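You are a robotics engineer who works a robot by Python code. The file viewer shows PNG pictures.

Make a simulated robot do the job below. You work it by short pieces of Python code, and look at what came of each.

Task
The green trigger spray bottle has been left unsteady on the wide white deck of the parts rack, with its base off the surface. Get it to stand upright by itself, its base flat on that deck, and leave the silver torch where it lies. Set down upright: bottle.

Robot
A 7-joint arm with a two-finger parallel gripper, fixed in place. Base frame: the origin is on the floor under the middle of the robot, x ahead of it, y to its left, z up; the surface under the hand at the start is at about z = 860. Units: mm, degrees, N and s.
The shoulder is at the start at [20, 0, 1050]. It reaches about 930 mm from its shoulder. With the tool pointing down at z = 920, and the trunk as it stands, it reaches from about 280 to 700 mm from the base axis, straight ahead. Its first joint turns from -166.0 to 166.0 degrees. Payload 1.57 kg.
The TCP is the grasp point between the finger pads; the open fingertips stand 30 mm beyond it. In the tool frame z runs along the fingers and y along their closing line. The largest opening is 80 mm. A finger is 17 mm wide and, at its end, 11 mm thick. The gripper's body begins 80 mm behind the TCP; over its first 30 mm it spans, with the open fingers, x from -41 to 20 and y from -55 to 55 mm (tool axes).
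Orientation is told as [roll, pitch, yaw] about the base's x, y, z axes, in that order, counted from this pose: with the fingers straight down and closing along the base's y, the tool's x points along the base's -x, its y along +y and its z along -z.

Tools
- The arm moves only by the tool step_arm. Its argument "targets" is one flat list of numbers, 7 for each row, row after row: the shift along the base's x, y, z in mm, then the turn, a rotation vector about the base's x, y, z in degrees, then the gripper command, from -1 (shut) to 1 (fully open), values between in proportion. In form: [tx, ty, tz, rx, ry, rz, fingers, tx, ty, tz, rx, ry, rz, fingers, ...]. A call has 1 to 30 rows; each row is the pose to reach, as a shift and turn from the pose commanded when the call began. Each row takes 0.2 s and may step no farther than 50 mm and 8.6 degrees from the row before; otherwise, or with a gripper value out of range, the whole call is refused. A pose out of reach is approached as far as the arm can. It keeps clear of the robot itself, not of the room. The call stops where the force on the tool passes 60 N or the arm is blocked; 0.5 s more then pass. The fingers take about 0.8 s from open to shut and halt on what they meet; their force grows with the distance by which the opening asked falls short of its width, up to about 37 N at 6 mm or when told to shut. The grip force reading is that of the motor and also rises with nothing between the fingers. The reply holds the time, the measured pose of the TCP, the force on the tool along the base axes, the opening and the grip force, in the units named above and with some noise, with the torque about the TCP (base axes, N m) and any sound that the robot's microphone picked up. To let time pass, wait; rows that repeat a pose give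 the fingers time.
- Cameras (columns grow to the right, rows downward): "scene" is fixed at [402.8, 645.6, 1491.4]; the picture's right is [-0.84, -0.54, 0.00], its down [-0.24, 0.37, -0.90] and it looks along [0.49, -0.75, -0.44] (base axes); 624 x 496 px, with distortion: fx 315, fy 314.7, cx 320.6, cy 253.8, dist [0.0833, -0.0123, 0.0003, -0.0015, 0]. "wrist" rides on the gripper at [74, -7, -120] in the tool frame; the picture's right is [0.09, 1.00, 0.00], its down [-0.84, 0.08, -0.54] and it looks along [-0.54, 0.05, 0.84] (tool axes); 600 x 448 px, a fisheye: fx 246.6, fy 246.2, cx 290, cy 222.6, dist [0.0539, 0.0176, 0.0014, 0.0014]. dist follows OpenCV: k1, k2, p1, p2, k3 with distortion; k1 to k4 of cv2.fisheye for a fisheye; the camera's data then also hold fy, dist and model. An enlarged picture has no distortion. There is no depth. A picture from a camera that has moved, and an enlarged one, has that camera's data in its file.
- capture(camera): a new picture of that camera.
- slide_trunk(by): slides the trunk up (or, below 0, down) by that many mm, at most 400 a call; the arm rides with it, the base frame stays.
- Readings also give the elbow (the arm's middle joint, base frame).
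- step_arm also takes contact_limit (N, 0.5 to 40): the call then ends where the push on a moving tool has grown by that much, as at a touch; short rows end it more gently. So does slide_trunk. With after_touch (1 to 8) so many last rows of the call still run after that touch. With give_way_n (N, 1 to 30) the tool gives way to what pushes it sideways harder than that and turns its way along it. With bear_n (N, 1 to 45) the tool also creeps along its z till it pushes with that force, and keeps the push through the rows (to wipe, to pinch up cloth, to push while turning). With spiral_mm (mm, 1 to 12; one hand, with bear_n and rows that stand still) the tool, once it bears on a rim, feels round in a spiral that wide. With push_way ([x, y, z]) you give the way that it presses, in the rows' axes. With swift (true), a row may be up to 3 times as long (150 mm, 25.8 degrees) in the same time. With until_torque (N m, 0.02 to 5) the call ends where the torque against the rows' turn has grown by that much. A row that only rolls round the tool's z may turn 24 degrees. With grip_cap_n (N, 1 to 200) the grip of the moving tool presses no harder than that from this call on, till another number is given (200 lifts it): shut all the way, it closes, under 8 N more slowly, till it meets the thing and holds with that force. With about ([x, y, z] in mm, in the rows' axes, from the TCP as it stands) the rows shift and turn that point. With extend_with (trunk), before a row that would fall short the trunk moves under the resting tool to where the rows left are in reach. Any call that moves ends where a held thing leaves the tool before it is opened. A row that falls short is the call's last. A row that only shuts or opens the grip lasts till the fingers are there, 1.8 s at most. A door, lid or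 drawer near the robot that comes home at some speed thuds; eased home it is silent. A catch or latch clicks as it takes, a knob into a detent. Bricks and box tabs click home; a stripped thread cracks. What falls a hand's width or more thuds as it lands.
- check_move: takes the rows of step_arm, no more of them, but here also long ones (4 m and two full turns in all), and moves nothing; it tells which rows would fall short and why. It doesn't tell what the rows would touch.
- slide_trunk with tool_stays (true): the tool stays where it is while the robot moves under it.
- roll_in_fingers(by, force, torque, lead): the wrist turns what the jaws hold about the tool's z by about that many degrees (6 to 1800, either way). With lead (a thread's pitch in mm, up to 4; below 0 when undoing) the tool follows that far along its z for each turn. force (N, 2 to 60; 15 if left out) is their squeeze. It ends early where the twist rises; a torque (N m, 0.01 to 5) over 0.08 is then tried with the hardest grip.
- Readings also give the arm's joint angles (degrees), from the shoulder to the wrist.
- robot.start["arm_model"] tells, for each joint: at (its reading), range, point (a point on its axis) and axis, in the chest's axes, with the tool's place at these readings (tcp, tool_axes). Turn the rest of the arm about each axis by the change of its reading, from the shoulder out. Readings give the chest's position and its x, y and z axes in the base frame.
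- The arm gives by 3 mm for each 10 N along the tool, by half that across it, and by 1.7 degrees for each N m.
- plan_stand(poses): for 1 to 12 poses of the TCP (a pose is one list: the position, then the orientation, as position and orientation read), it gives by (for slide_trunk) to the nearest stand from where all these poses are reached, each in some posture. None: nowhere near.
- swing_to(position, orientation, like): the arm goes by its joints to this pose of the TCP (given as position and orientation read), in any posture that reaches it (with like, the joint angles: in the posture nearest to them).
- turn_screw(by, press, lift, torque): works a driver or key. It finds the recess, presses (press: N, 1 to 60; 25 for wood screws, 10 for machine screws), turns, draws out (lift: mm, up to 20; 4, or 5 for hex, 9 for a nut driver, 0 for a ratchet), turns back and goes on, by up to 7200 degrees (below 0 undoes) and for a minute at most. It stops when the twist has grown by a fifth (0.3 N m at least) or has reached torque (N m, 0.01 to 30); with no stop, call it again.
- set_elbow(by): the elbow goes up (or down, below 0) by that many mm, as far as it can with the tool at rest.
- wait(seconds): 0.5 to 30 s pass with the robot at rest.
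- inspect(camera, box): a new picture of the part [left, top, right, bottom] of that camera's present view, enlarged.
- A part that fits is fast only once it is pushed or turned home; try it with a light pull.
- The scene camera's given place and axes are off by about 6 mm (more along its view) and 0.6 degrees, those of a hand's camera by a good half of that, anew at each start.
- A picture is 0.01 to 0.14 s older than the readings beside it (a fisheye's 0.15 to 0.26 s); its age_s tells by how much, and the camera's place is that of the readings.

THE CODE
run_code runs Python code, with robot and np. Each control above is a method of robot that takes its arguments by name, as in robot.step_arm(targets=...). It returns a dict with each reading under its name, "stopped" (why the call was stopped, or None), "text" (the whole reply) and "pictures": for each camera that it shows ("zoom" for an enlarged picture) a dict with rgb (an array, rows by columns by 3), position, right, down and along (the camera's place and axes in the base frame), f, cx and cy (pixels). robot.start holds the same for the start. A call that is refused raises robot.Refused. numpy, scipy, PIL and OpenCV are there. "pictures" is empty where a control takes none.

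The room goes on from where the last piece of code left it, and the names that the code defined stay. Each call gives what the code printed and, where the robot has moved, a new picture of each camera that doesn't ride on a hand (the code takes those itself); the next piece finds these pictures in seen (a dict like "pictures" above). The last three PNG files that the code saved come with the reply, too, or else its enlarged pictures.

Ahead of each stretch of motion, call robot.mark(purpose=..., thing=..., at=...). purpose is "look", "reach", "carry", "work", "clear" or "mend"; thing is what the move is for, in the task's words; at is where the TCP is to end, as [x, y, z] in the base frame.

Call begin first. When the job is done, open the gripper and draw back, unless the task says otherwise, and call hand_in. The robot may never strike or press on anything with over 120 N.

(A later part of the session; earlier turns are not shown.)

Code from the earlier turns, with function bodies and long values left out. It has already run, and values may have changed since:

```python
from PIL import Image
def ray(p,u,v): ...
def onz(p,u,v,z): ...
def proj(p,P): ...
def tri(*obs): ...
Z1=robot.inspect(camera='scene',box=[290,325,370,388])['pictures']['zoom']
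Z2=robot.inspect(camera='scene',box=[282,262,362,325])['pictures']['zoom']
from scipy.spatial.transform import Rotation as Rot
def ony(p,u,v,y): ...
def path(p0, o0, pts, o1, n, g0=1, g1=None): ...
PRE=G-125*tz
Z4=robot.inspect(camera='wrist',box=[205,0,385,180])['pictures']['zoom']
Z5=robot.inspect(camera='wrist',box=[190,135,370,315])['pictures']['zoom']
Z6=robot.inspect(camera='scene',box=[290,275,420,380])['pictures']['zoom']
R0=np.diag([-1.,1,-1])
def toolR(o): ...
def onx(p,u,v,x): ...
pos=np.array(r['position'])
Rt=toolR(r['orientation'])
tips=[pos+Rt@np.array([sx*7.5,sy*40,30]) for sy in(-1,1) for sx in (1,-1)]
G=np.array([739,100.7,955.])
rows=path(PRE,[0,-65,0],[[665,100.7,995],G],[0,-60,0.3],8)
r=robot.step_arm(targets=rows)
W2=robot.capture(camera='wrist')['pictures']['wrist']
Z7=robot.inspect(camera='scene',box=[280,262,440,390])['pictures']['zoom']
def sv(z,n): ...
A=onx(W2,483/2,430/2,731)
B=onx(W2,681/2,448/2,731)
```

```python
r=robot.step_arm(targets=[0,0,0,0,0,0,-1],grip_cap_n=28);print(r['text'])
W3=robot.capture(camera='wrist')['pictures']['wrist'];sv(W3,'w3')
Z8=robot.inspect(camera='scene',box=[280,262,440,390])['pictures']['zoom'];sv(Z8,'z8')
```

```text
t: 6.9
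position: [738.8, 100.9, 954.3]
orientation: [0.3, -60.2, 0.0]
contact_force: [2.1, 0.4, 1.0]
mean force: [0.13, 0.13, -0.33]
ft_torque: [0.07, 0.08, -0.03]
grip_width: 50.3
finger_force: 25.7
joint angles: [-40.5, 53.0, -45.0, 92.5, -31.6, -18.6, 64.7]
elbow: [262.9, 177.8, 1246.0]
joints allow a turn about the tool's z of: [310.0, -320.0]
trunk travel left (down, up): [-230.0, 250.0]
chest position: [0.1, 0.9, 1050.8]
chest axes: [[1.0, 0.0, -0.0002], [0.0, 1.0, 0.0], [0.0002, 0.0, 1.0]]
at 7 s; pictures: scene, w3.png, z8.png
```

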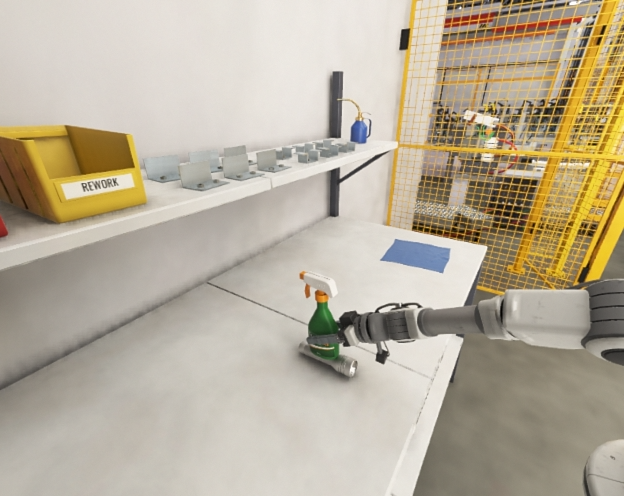

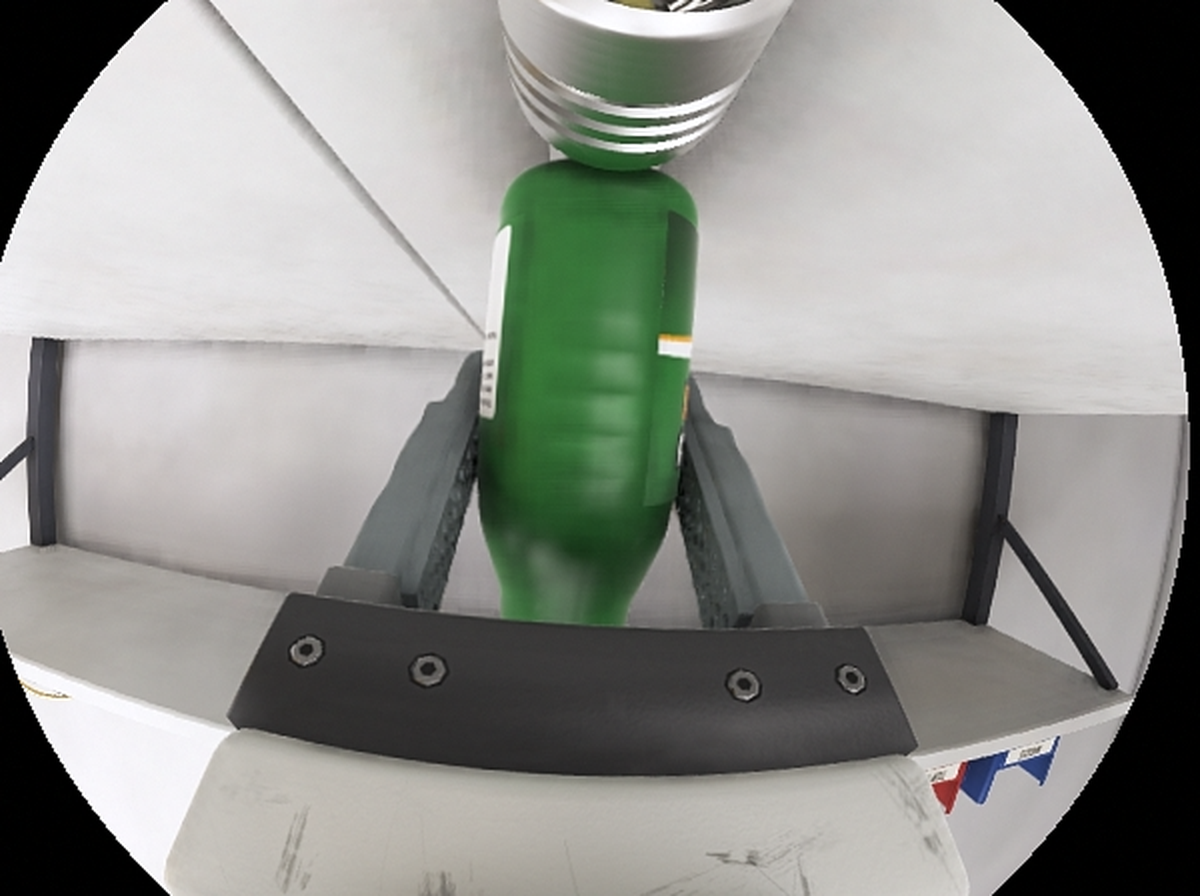

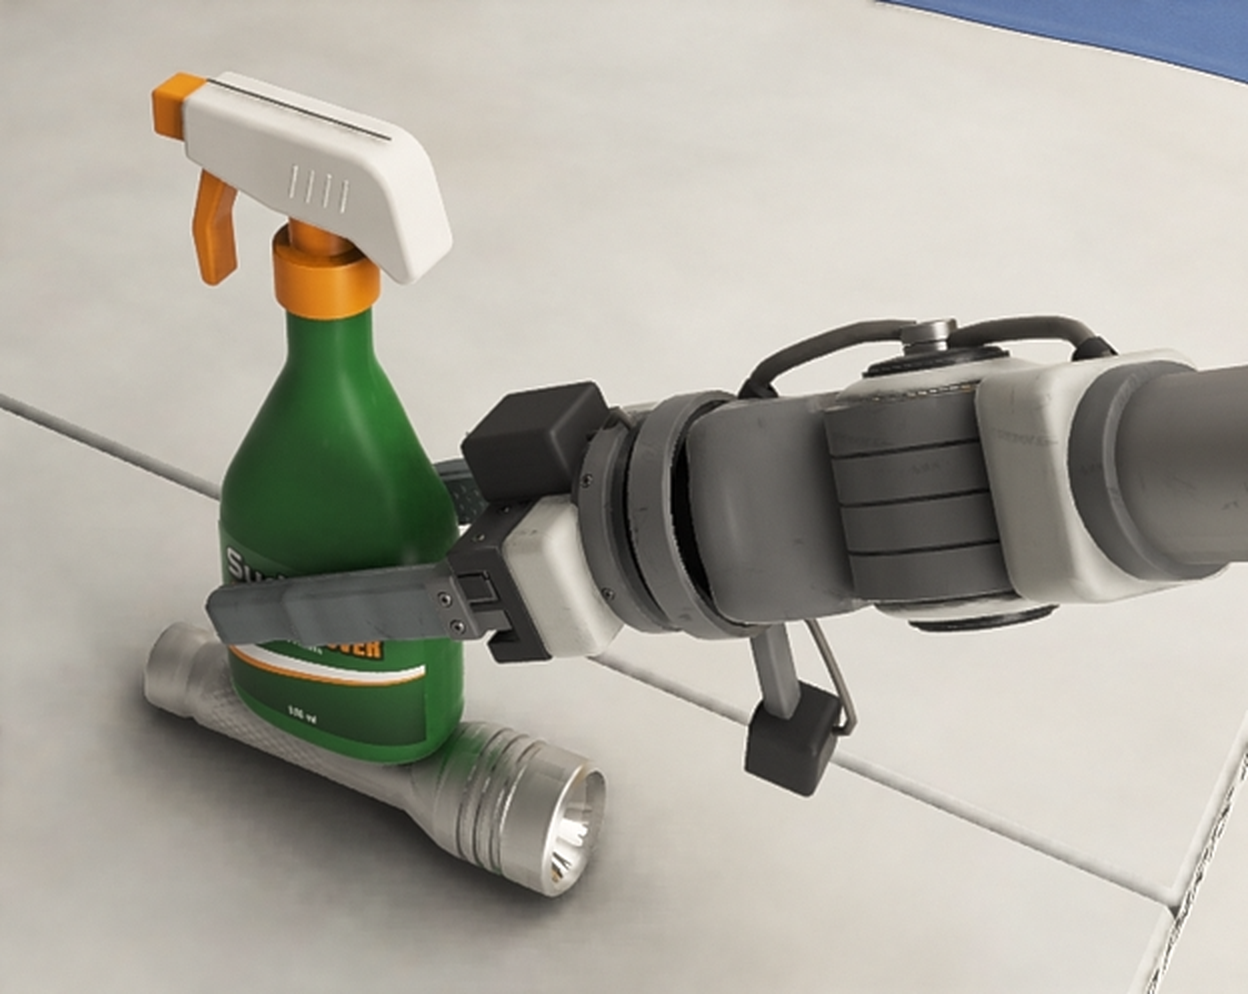

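```python
H=np.array([739,215,937.])
rows=path(G,[0,-60,0.3],[[740,100.7,1000],[740,105,1020],[739,215,1020],H],[0,-62.6,0.3],12,g0=-1)
print(robot.check_move(targets=rows)['text'])
robot.mark(purpose='carry',thing='green trigger spray bottle',at=[739,215,923])
r=robot.step_arm(targets=rows);print(r['text'])
Z9=robot.inspect(camera='scene',box=[220,280,400,424])['pictures']['zoom'];sv(Z9,'z9')
W4=robot.capture(camera='wrist')['pictures']['wrist'];sv(W4,'w4')
```

```text
every row is in reach
t: 10.1
position: [738.5, 215.1, 936.7]
orientation: [-0.3, -62.6, 0.5]
contact_force: [-0.8, 0.3, -5.5]
ft_torque: [0.0, 0.03, 0.0]
grip_width: 50.3
finger_force: 25.5
joint angles: [-53.9, 62.6, -52.1, 85.5, -22.2, -11.1, 70.5]
elbow: [233.9, 249.3, 1197.8]
joints allow a turn about the tool's z of: [300.0, -340.0]
trunk travel left (down, up): [-230.0, 250.0]
chest position: [0.3, -0.1, 1049.1]
chest axes: [[1.0, 0.0, -0.0004], [0.0, 1.0, -0.0001], [0.0004, 0.0001, 1.0]]
at 10 s; pictures: scene, z9.png, w4.png
```

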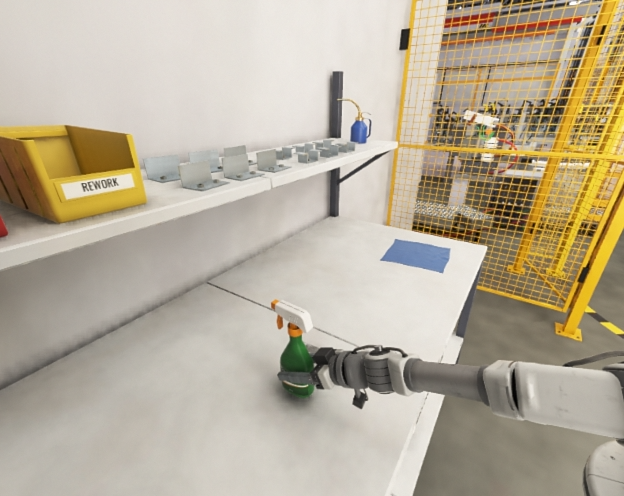

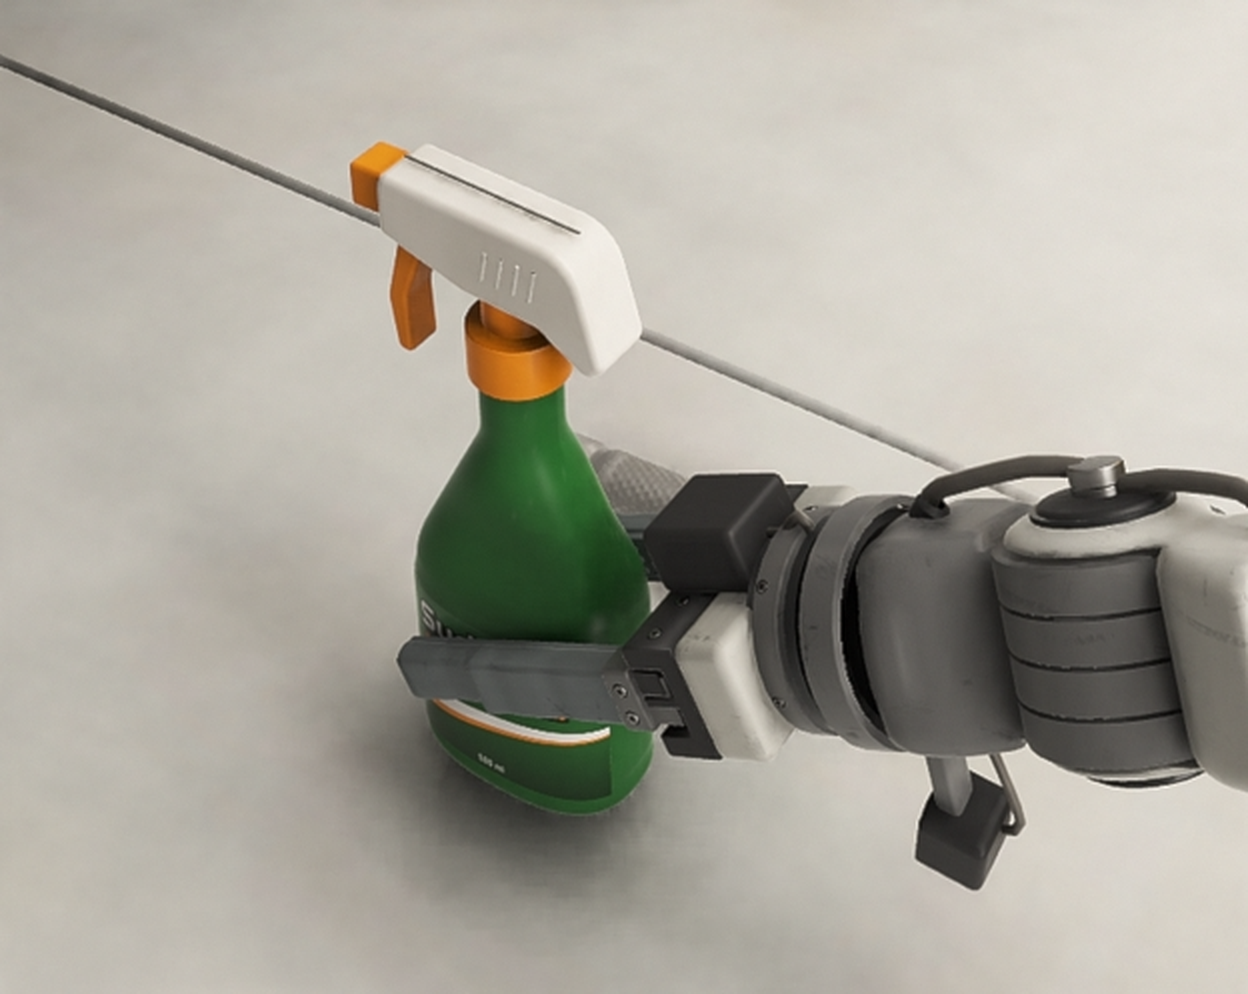

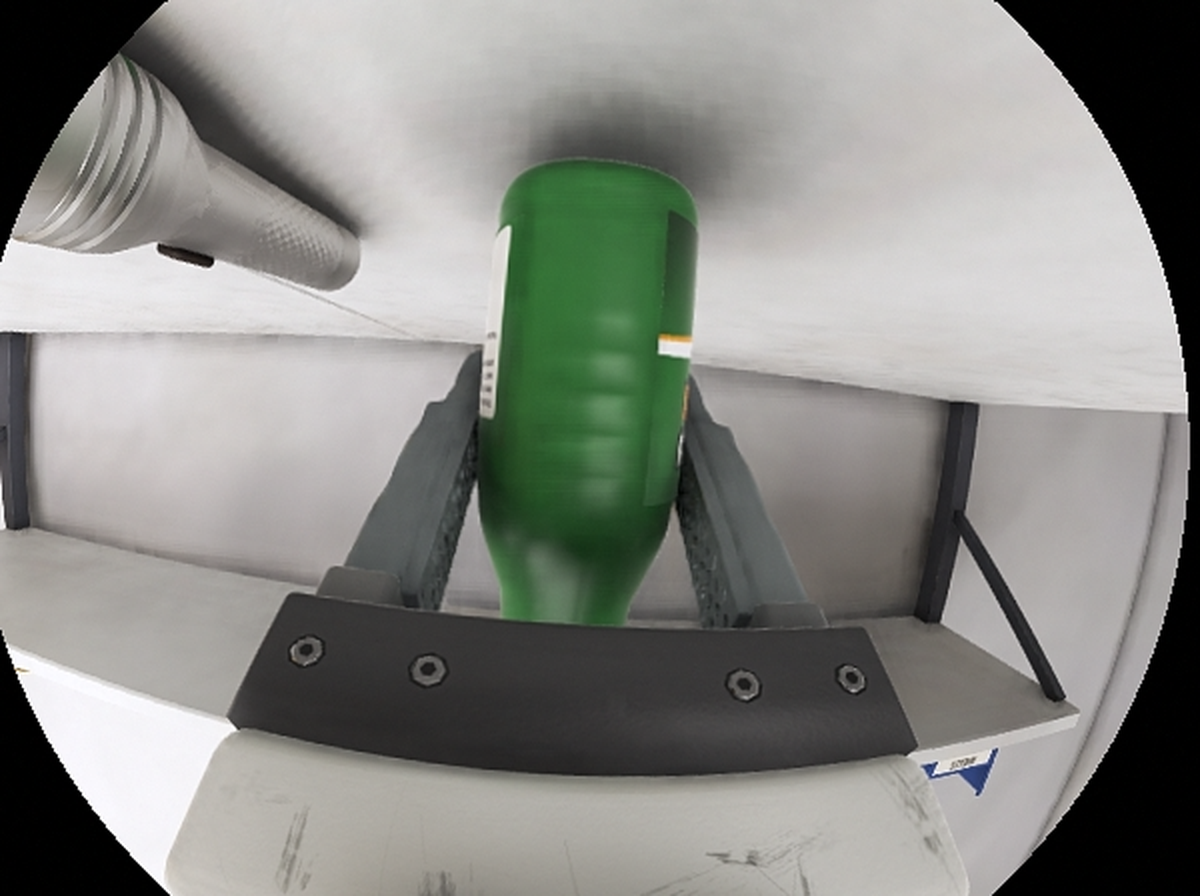

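```python
print('collar',ony(Z9,519/2,347/2,219.5),'neck',ony(Z9,523/2,420/2,219.5),'body',ony(Z9,533/2,595/2,219.5),'base',ony(Z9,541/2,745/2,219.5))
rows=[]
for dz in (-4,-8,-11,-13,-15,-17,-19,-21,-23,-25): rows+=[0,0,dz,0,0,0,-1]
r=robot.step_arm(targets=rows,contact_limit=4);print(r['text'])
Z10=robot.inspect(camera='scene',box=[240,290,390,410])['pictures']['zoom'];sv(Z10,'z10')
c=robot.capture(camera='wrist');W5=c['pictures']['wrist'];sv(W5,'w5');print(c['text'])
```

```text
collar [ 743.6  219.5 1042.6] neck [ 743.3  219.5 1013.6] body [742.4 219.5 939.4] base [741.8 219.5 869.9]
t: 12.3
position: [739.8, 214.8, 922.0]
orientation: [-0.2, -62.7, 0.4]
contact_force: [-0.1, 0.6, -2.5]
ft_torque: [0.01, -0.05, -0.01]
grip_width: 50.3
finger_force: 25.4
joint angles: [-53.8, 65.0, -52.6, 84.8, -20.3, -12.1, 70.6]
elbow: [239.0, 253.9, 1179.6]
joints allow a turn about the tool's z of: [300.0, -330.0]
trunk travel left (down, up): [-229.0, 251.0]
chest position: [0.2, -0.2, 1049.0]
chest axes: [[1.0, 0.0, -0.0002], [0.0, 1.0, -0.0001], [0.0002, 0.0001, 1.0]]
stopped in row 9: the force on the tool changed by as much as was asked; the commanded pose now lies on the row's line, as far along as the tool got
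taken
at 12 s; pictures: scene, z10.png, w5.png
```

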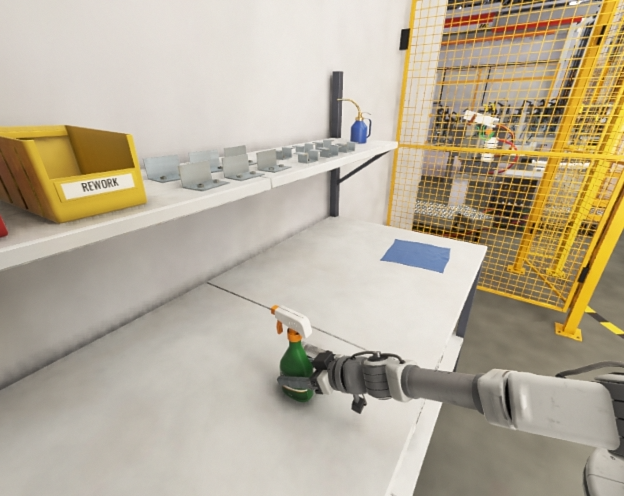

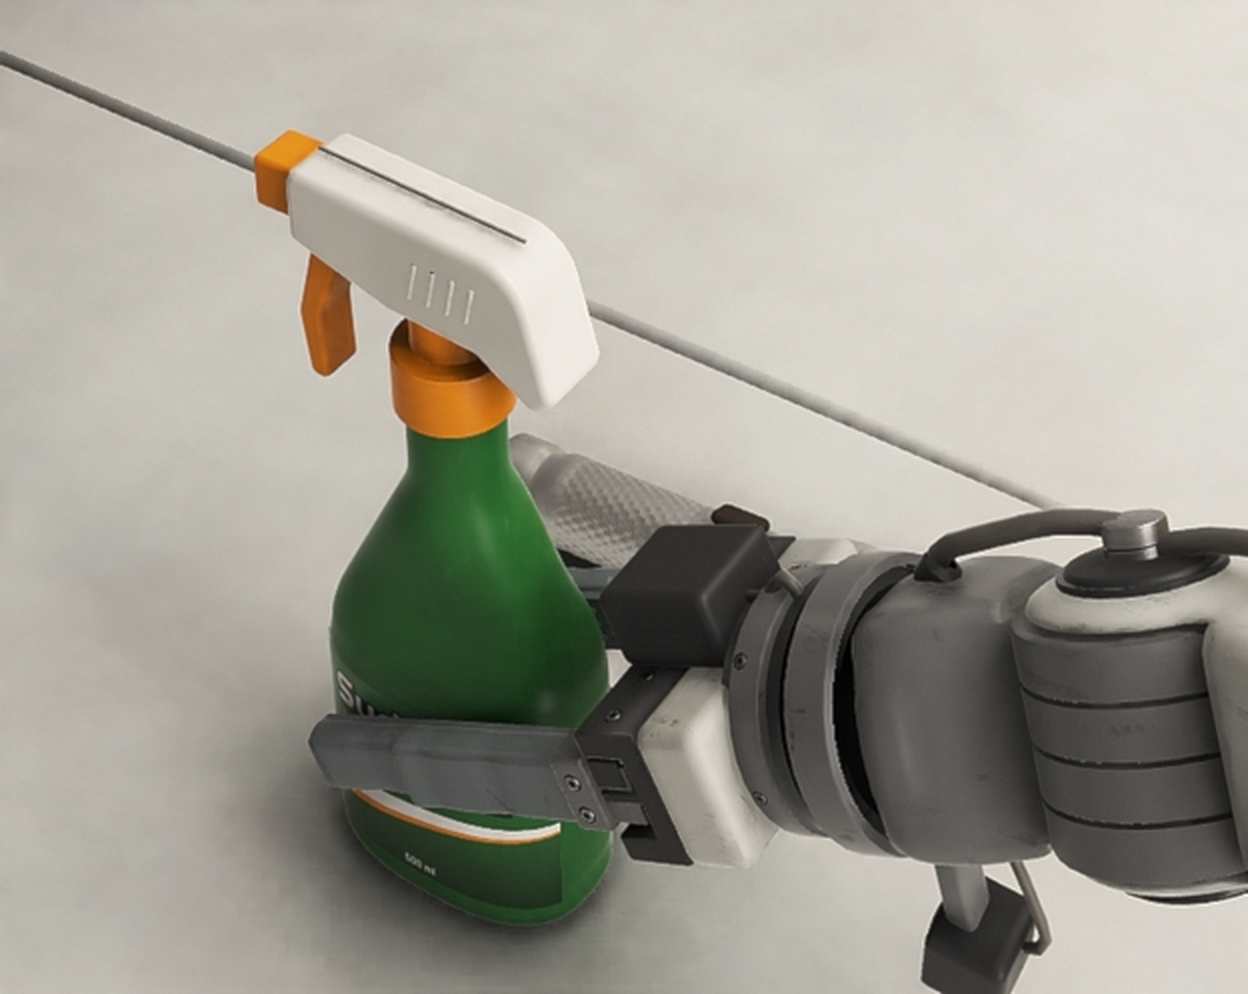

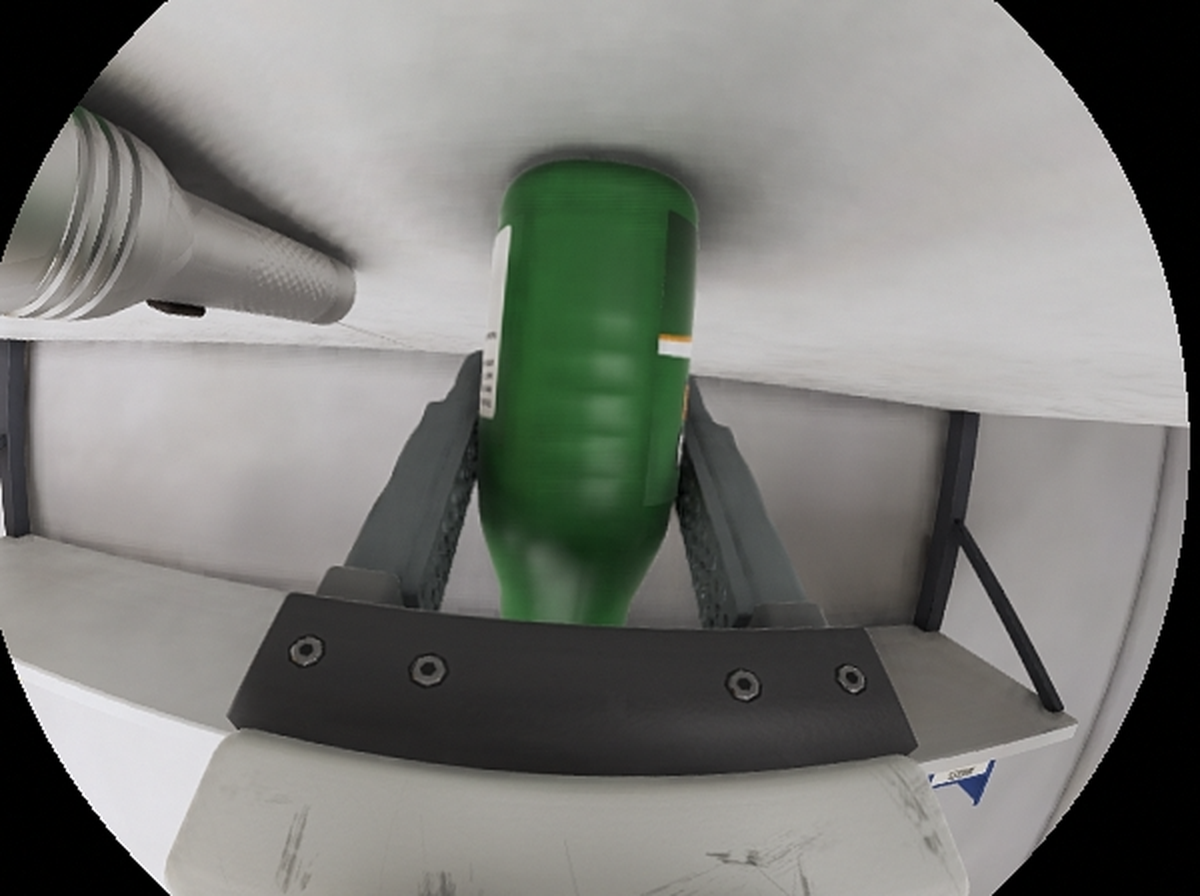

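```python
robot.mark(purpose='clear',thing='green trigger spray bottle',at=[590,215,1030])
r=robot.step_arm(targets=[0,0,-0.5,0,0,0,0.3, 0,0,-0.7,0,0,0,0.5, 0,0,-0.7,0,0,0,0.8, 0,0,-0.7,0,0,0,1]);print(r['text'])
W6=robot.capture(camera='wrist')['pictures']['wrist'];sv(W6,'w6')
```

```text
t: 14.1
position: [739.3, 214.3, 920.5]
orientation: [-0.1, -62.8, 0.4]
contact_force: [-0.1, 0.7, 0.2]
mean force: [0.04, -0.03, -0.03]
ft_torque: [0.03, 0.0, -0.03]
grip_width: 80.1
finger_force: 0.0
joint angles: [-54.0, 65.3, -52.9, 85.1, -19.9, -12.5, 70.6]
elbow: [240.6, 258.6, 1182.4]
joints allow a turn about the tool's z of: [300.0, -330.0]
trunk travel left (down, up): [-229.0, 251.0]
chest position: [-0.0, -0.2, 1049.1]
chest axes: [[1.0, 0.0, 0.0], [0.0, 1.0, 0.0], [0.0, 0.0, 1.0]]
at 14 s; pictures: scene, w6.png
```

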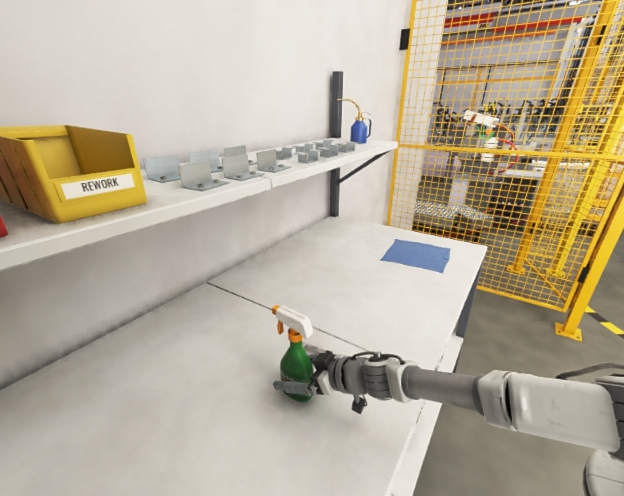

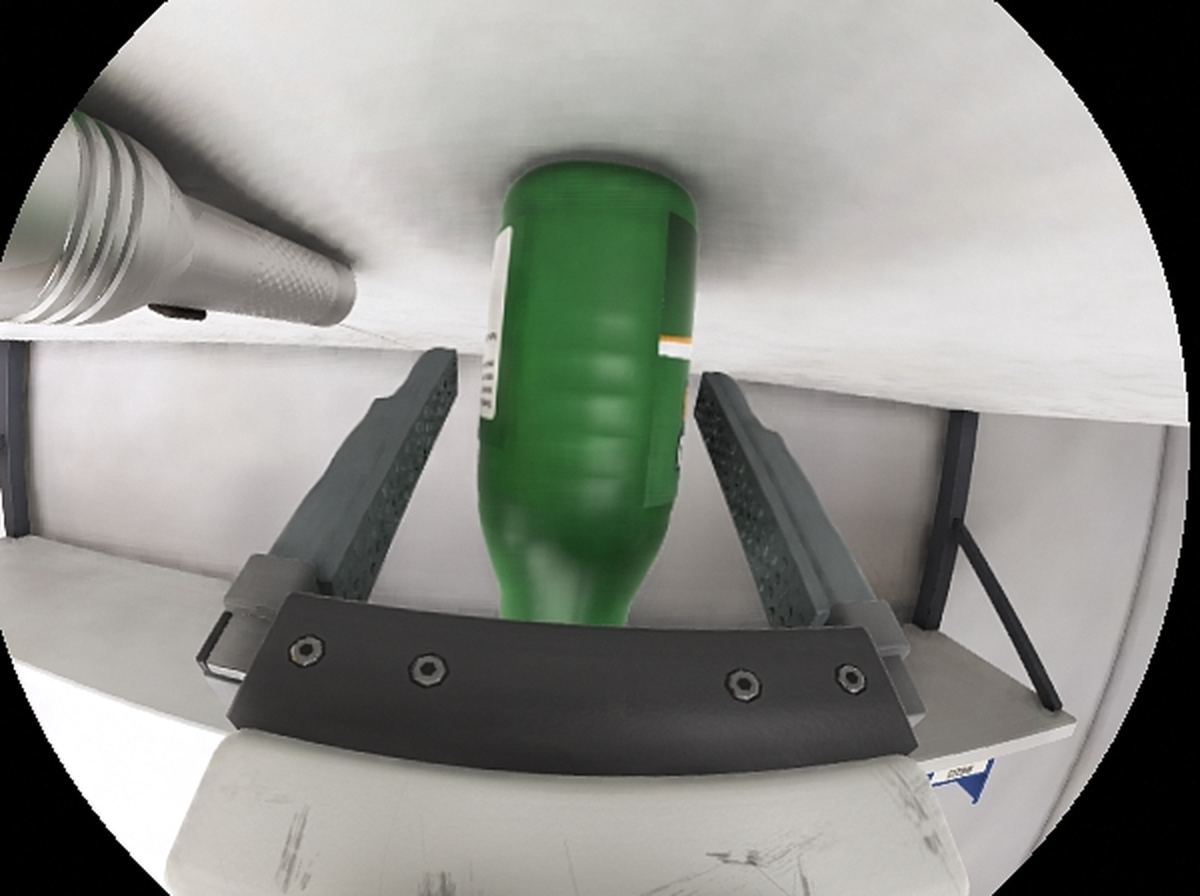

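```python
P=np.array([739.3,215,921.])
rows=path(P,[0,-62.6,0.3],[[630,214.5,977],[590,215,1030]],[0,-62.6,0.3],8)
ck=robot.check_move(targets=rows)['text'];print(ck)
if 'every row' in ck:
    r=robot.step_arm(targets=rows);print(r['text'])
    Z11=robot.inspect(camera='scene',box=[240,290,390,410])['pictures']['zoom'];sv(Z11,'z11')
    Z12=robot.inspect(camera='scene',box=[290,325,370,388])['pictures']['zoom'];sv(Z12,'z12')
    W7=robot.capture(camera='wrist')['pictures']['wrist'];sv(W7,'w7')
```

```text
every row is in reach
t: 16.2
position: [588.7, 214.1, 1028.5]
orientation: [-0.1, -62.8, 0.4]
contact_force: [0.6, 0.6, 1.0]
ft_torque: [0.01, 0.01, -0.02]
grip_width: 80.1
finger_force: 0.0
joint angles: [-81.2, 44.9, -68.6, 115.0, -19.4, -12.7, 63.6]
elbow: [90.2, 254.7, 1296.2]
joints allow a turn about the tool's z of: [210.0, -330.0]
trunk travel left (down, up): [-229.0, 251.0]
chest position: [-0.0, -0.2, 1048.8]
chest axes: [[1.0, 0.0, 0.0], [0.0, 1.0, 0.0], [0.0, 0.0, 1.0]]
at 16 s; pictures: scene, z11.png, z12.png, w7.png
```

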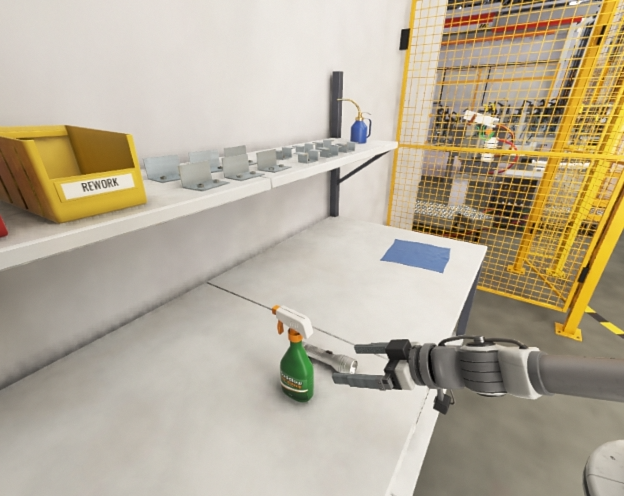

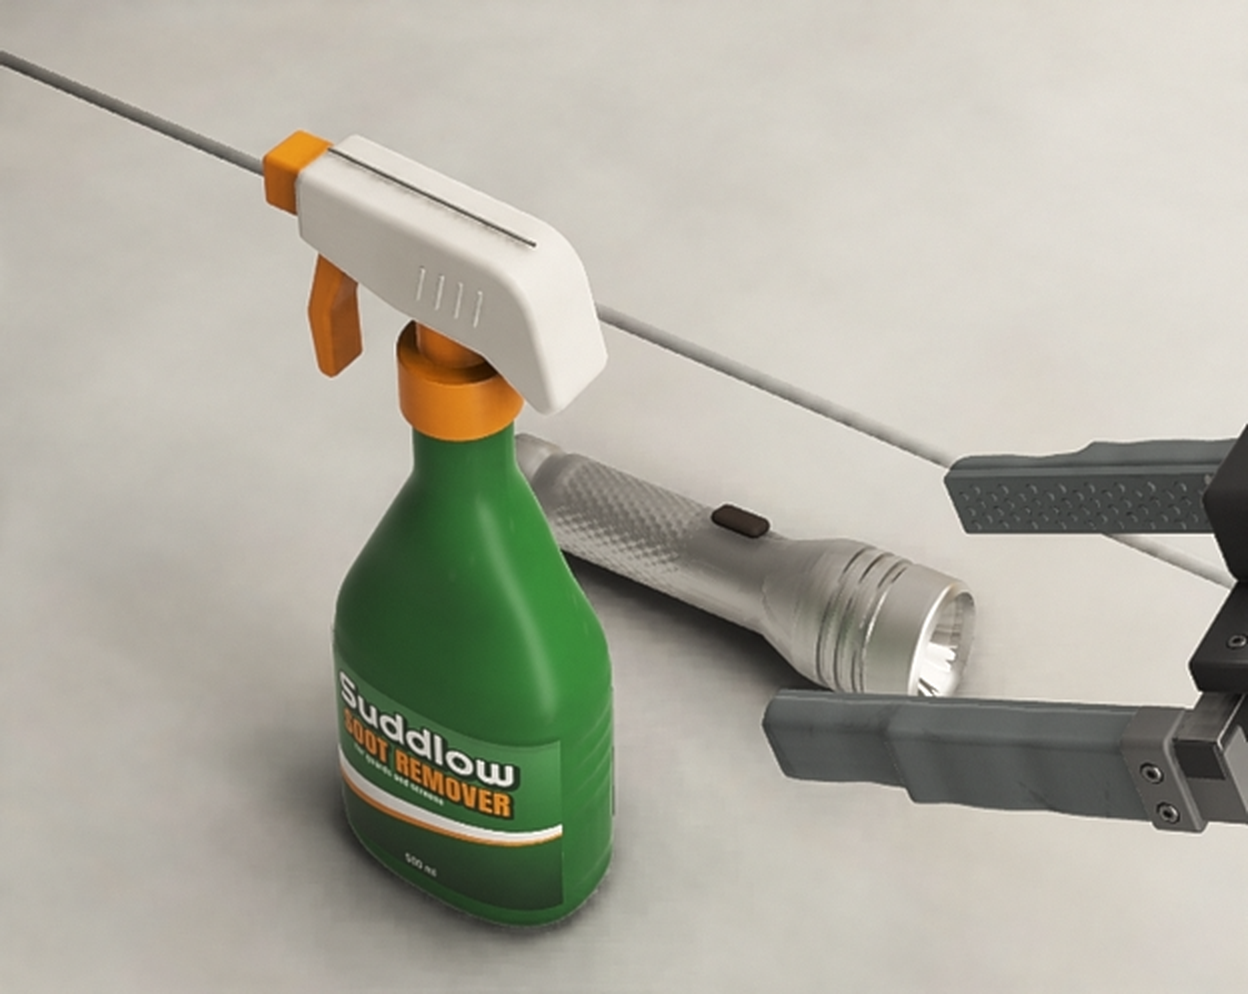

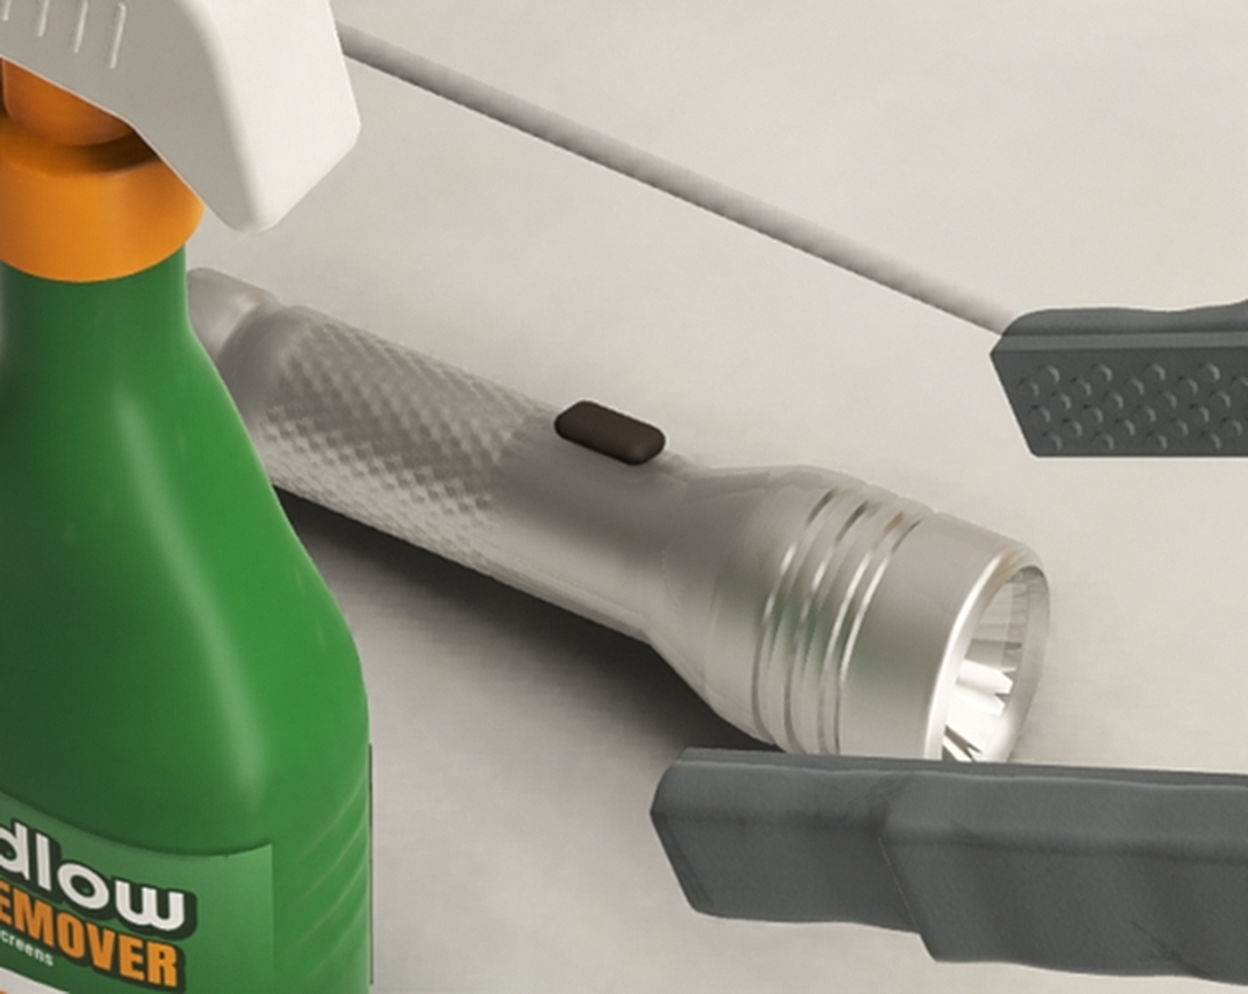

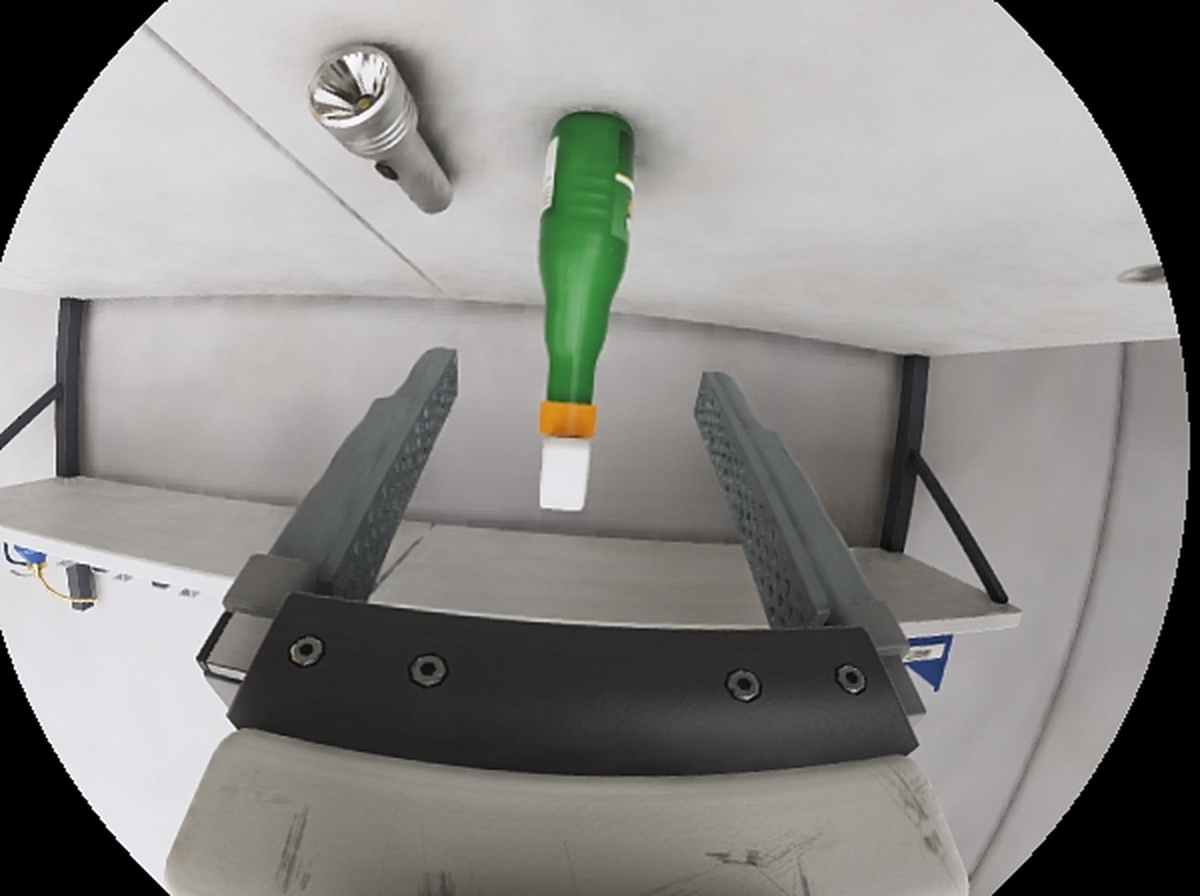

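Request:
hand_in()

```text
Handed in.
```

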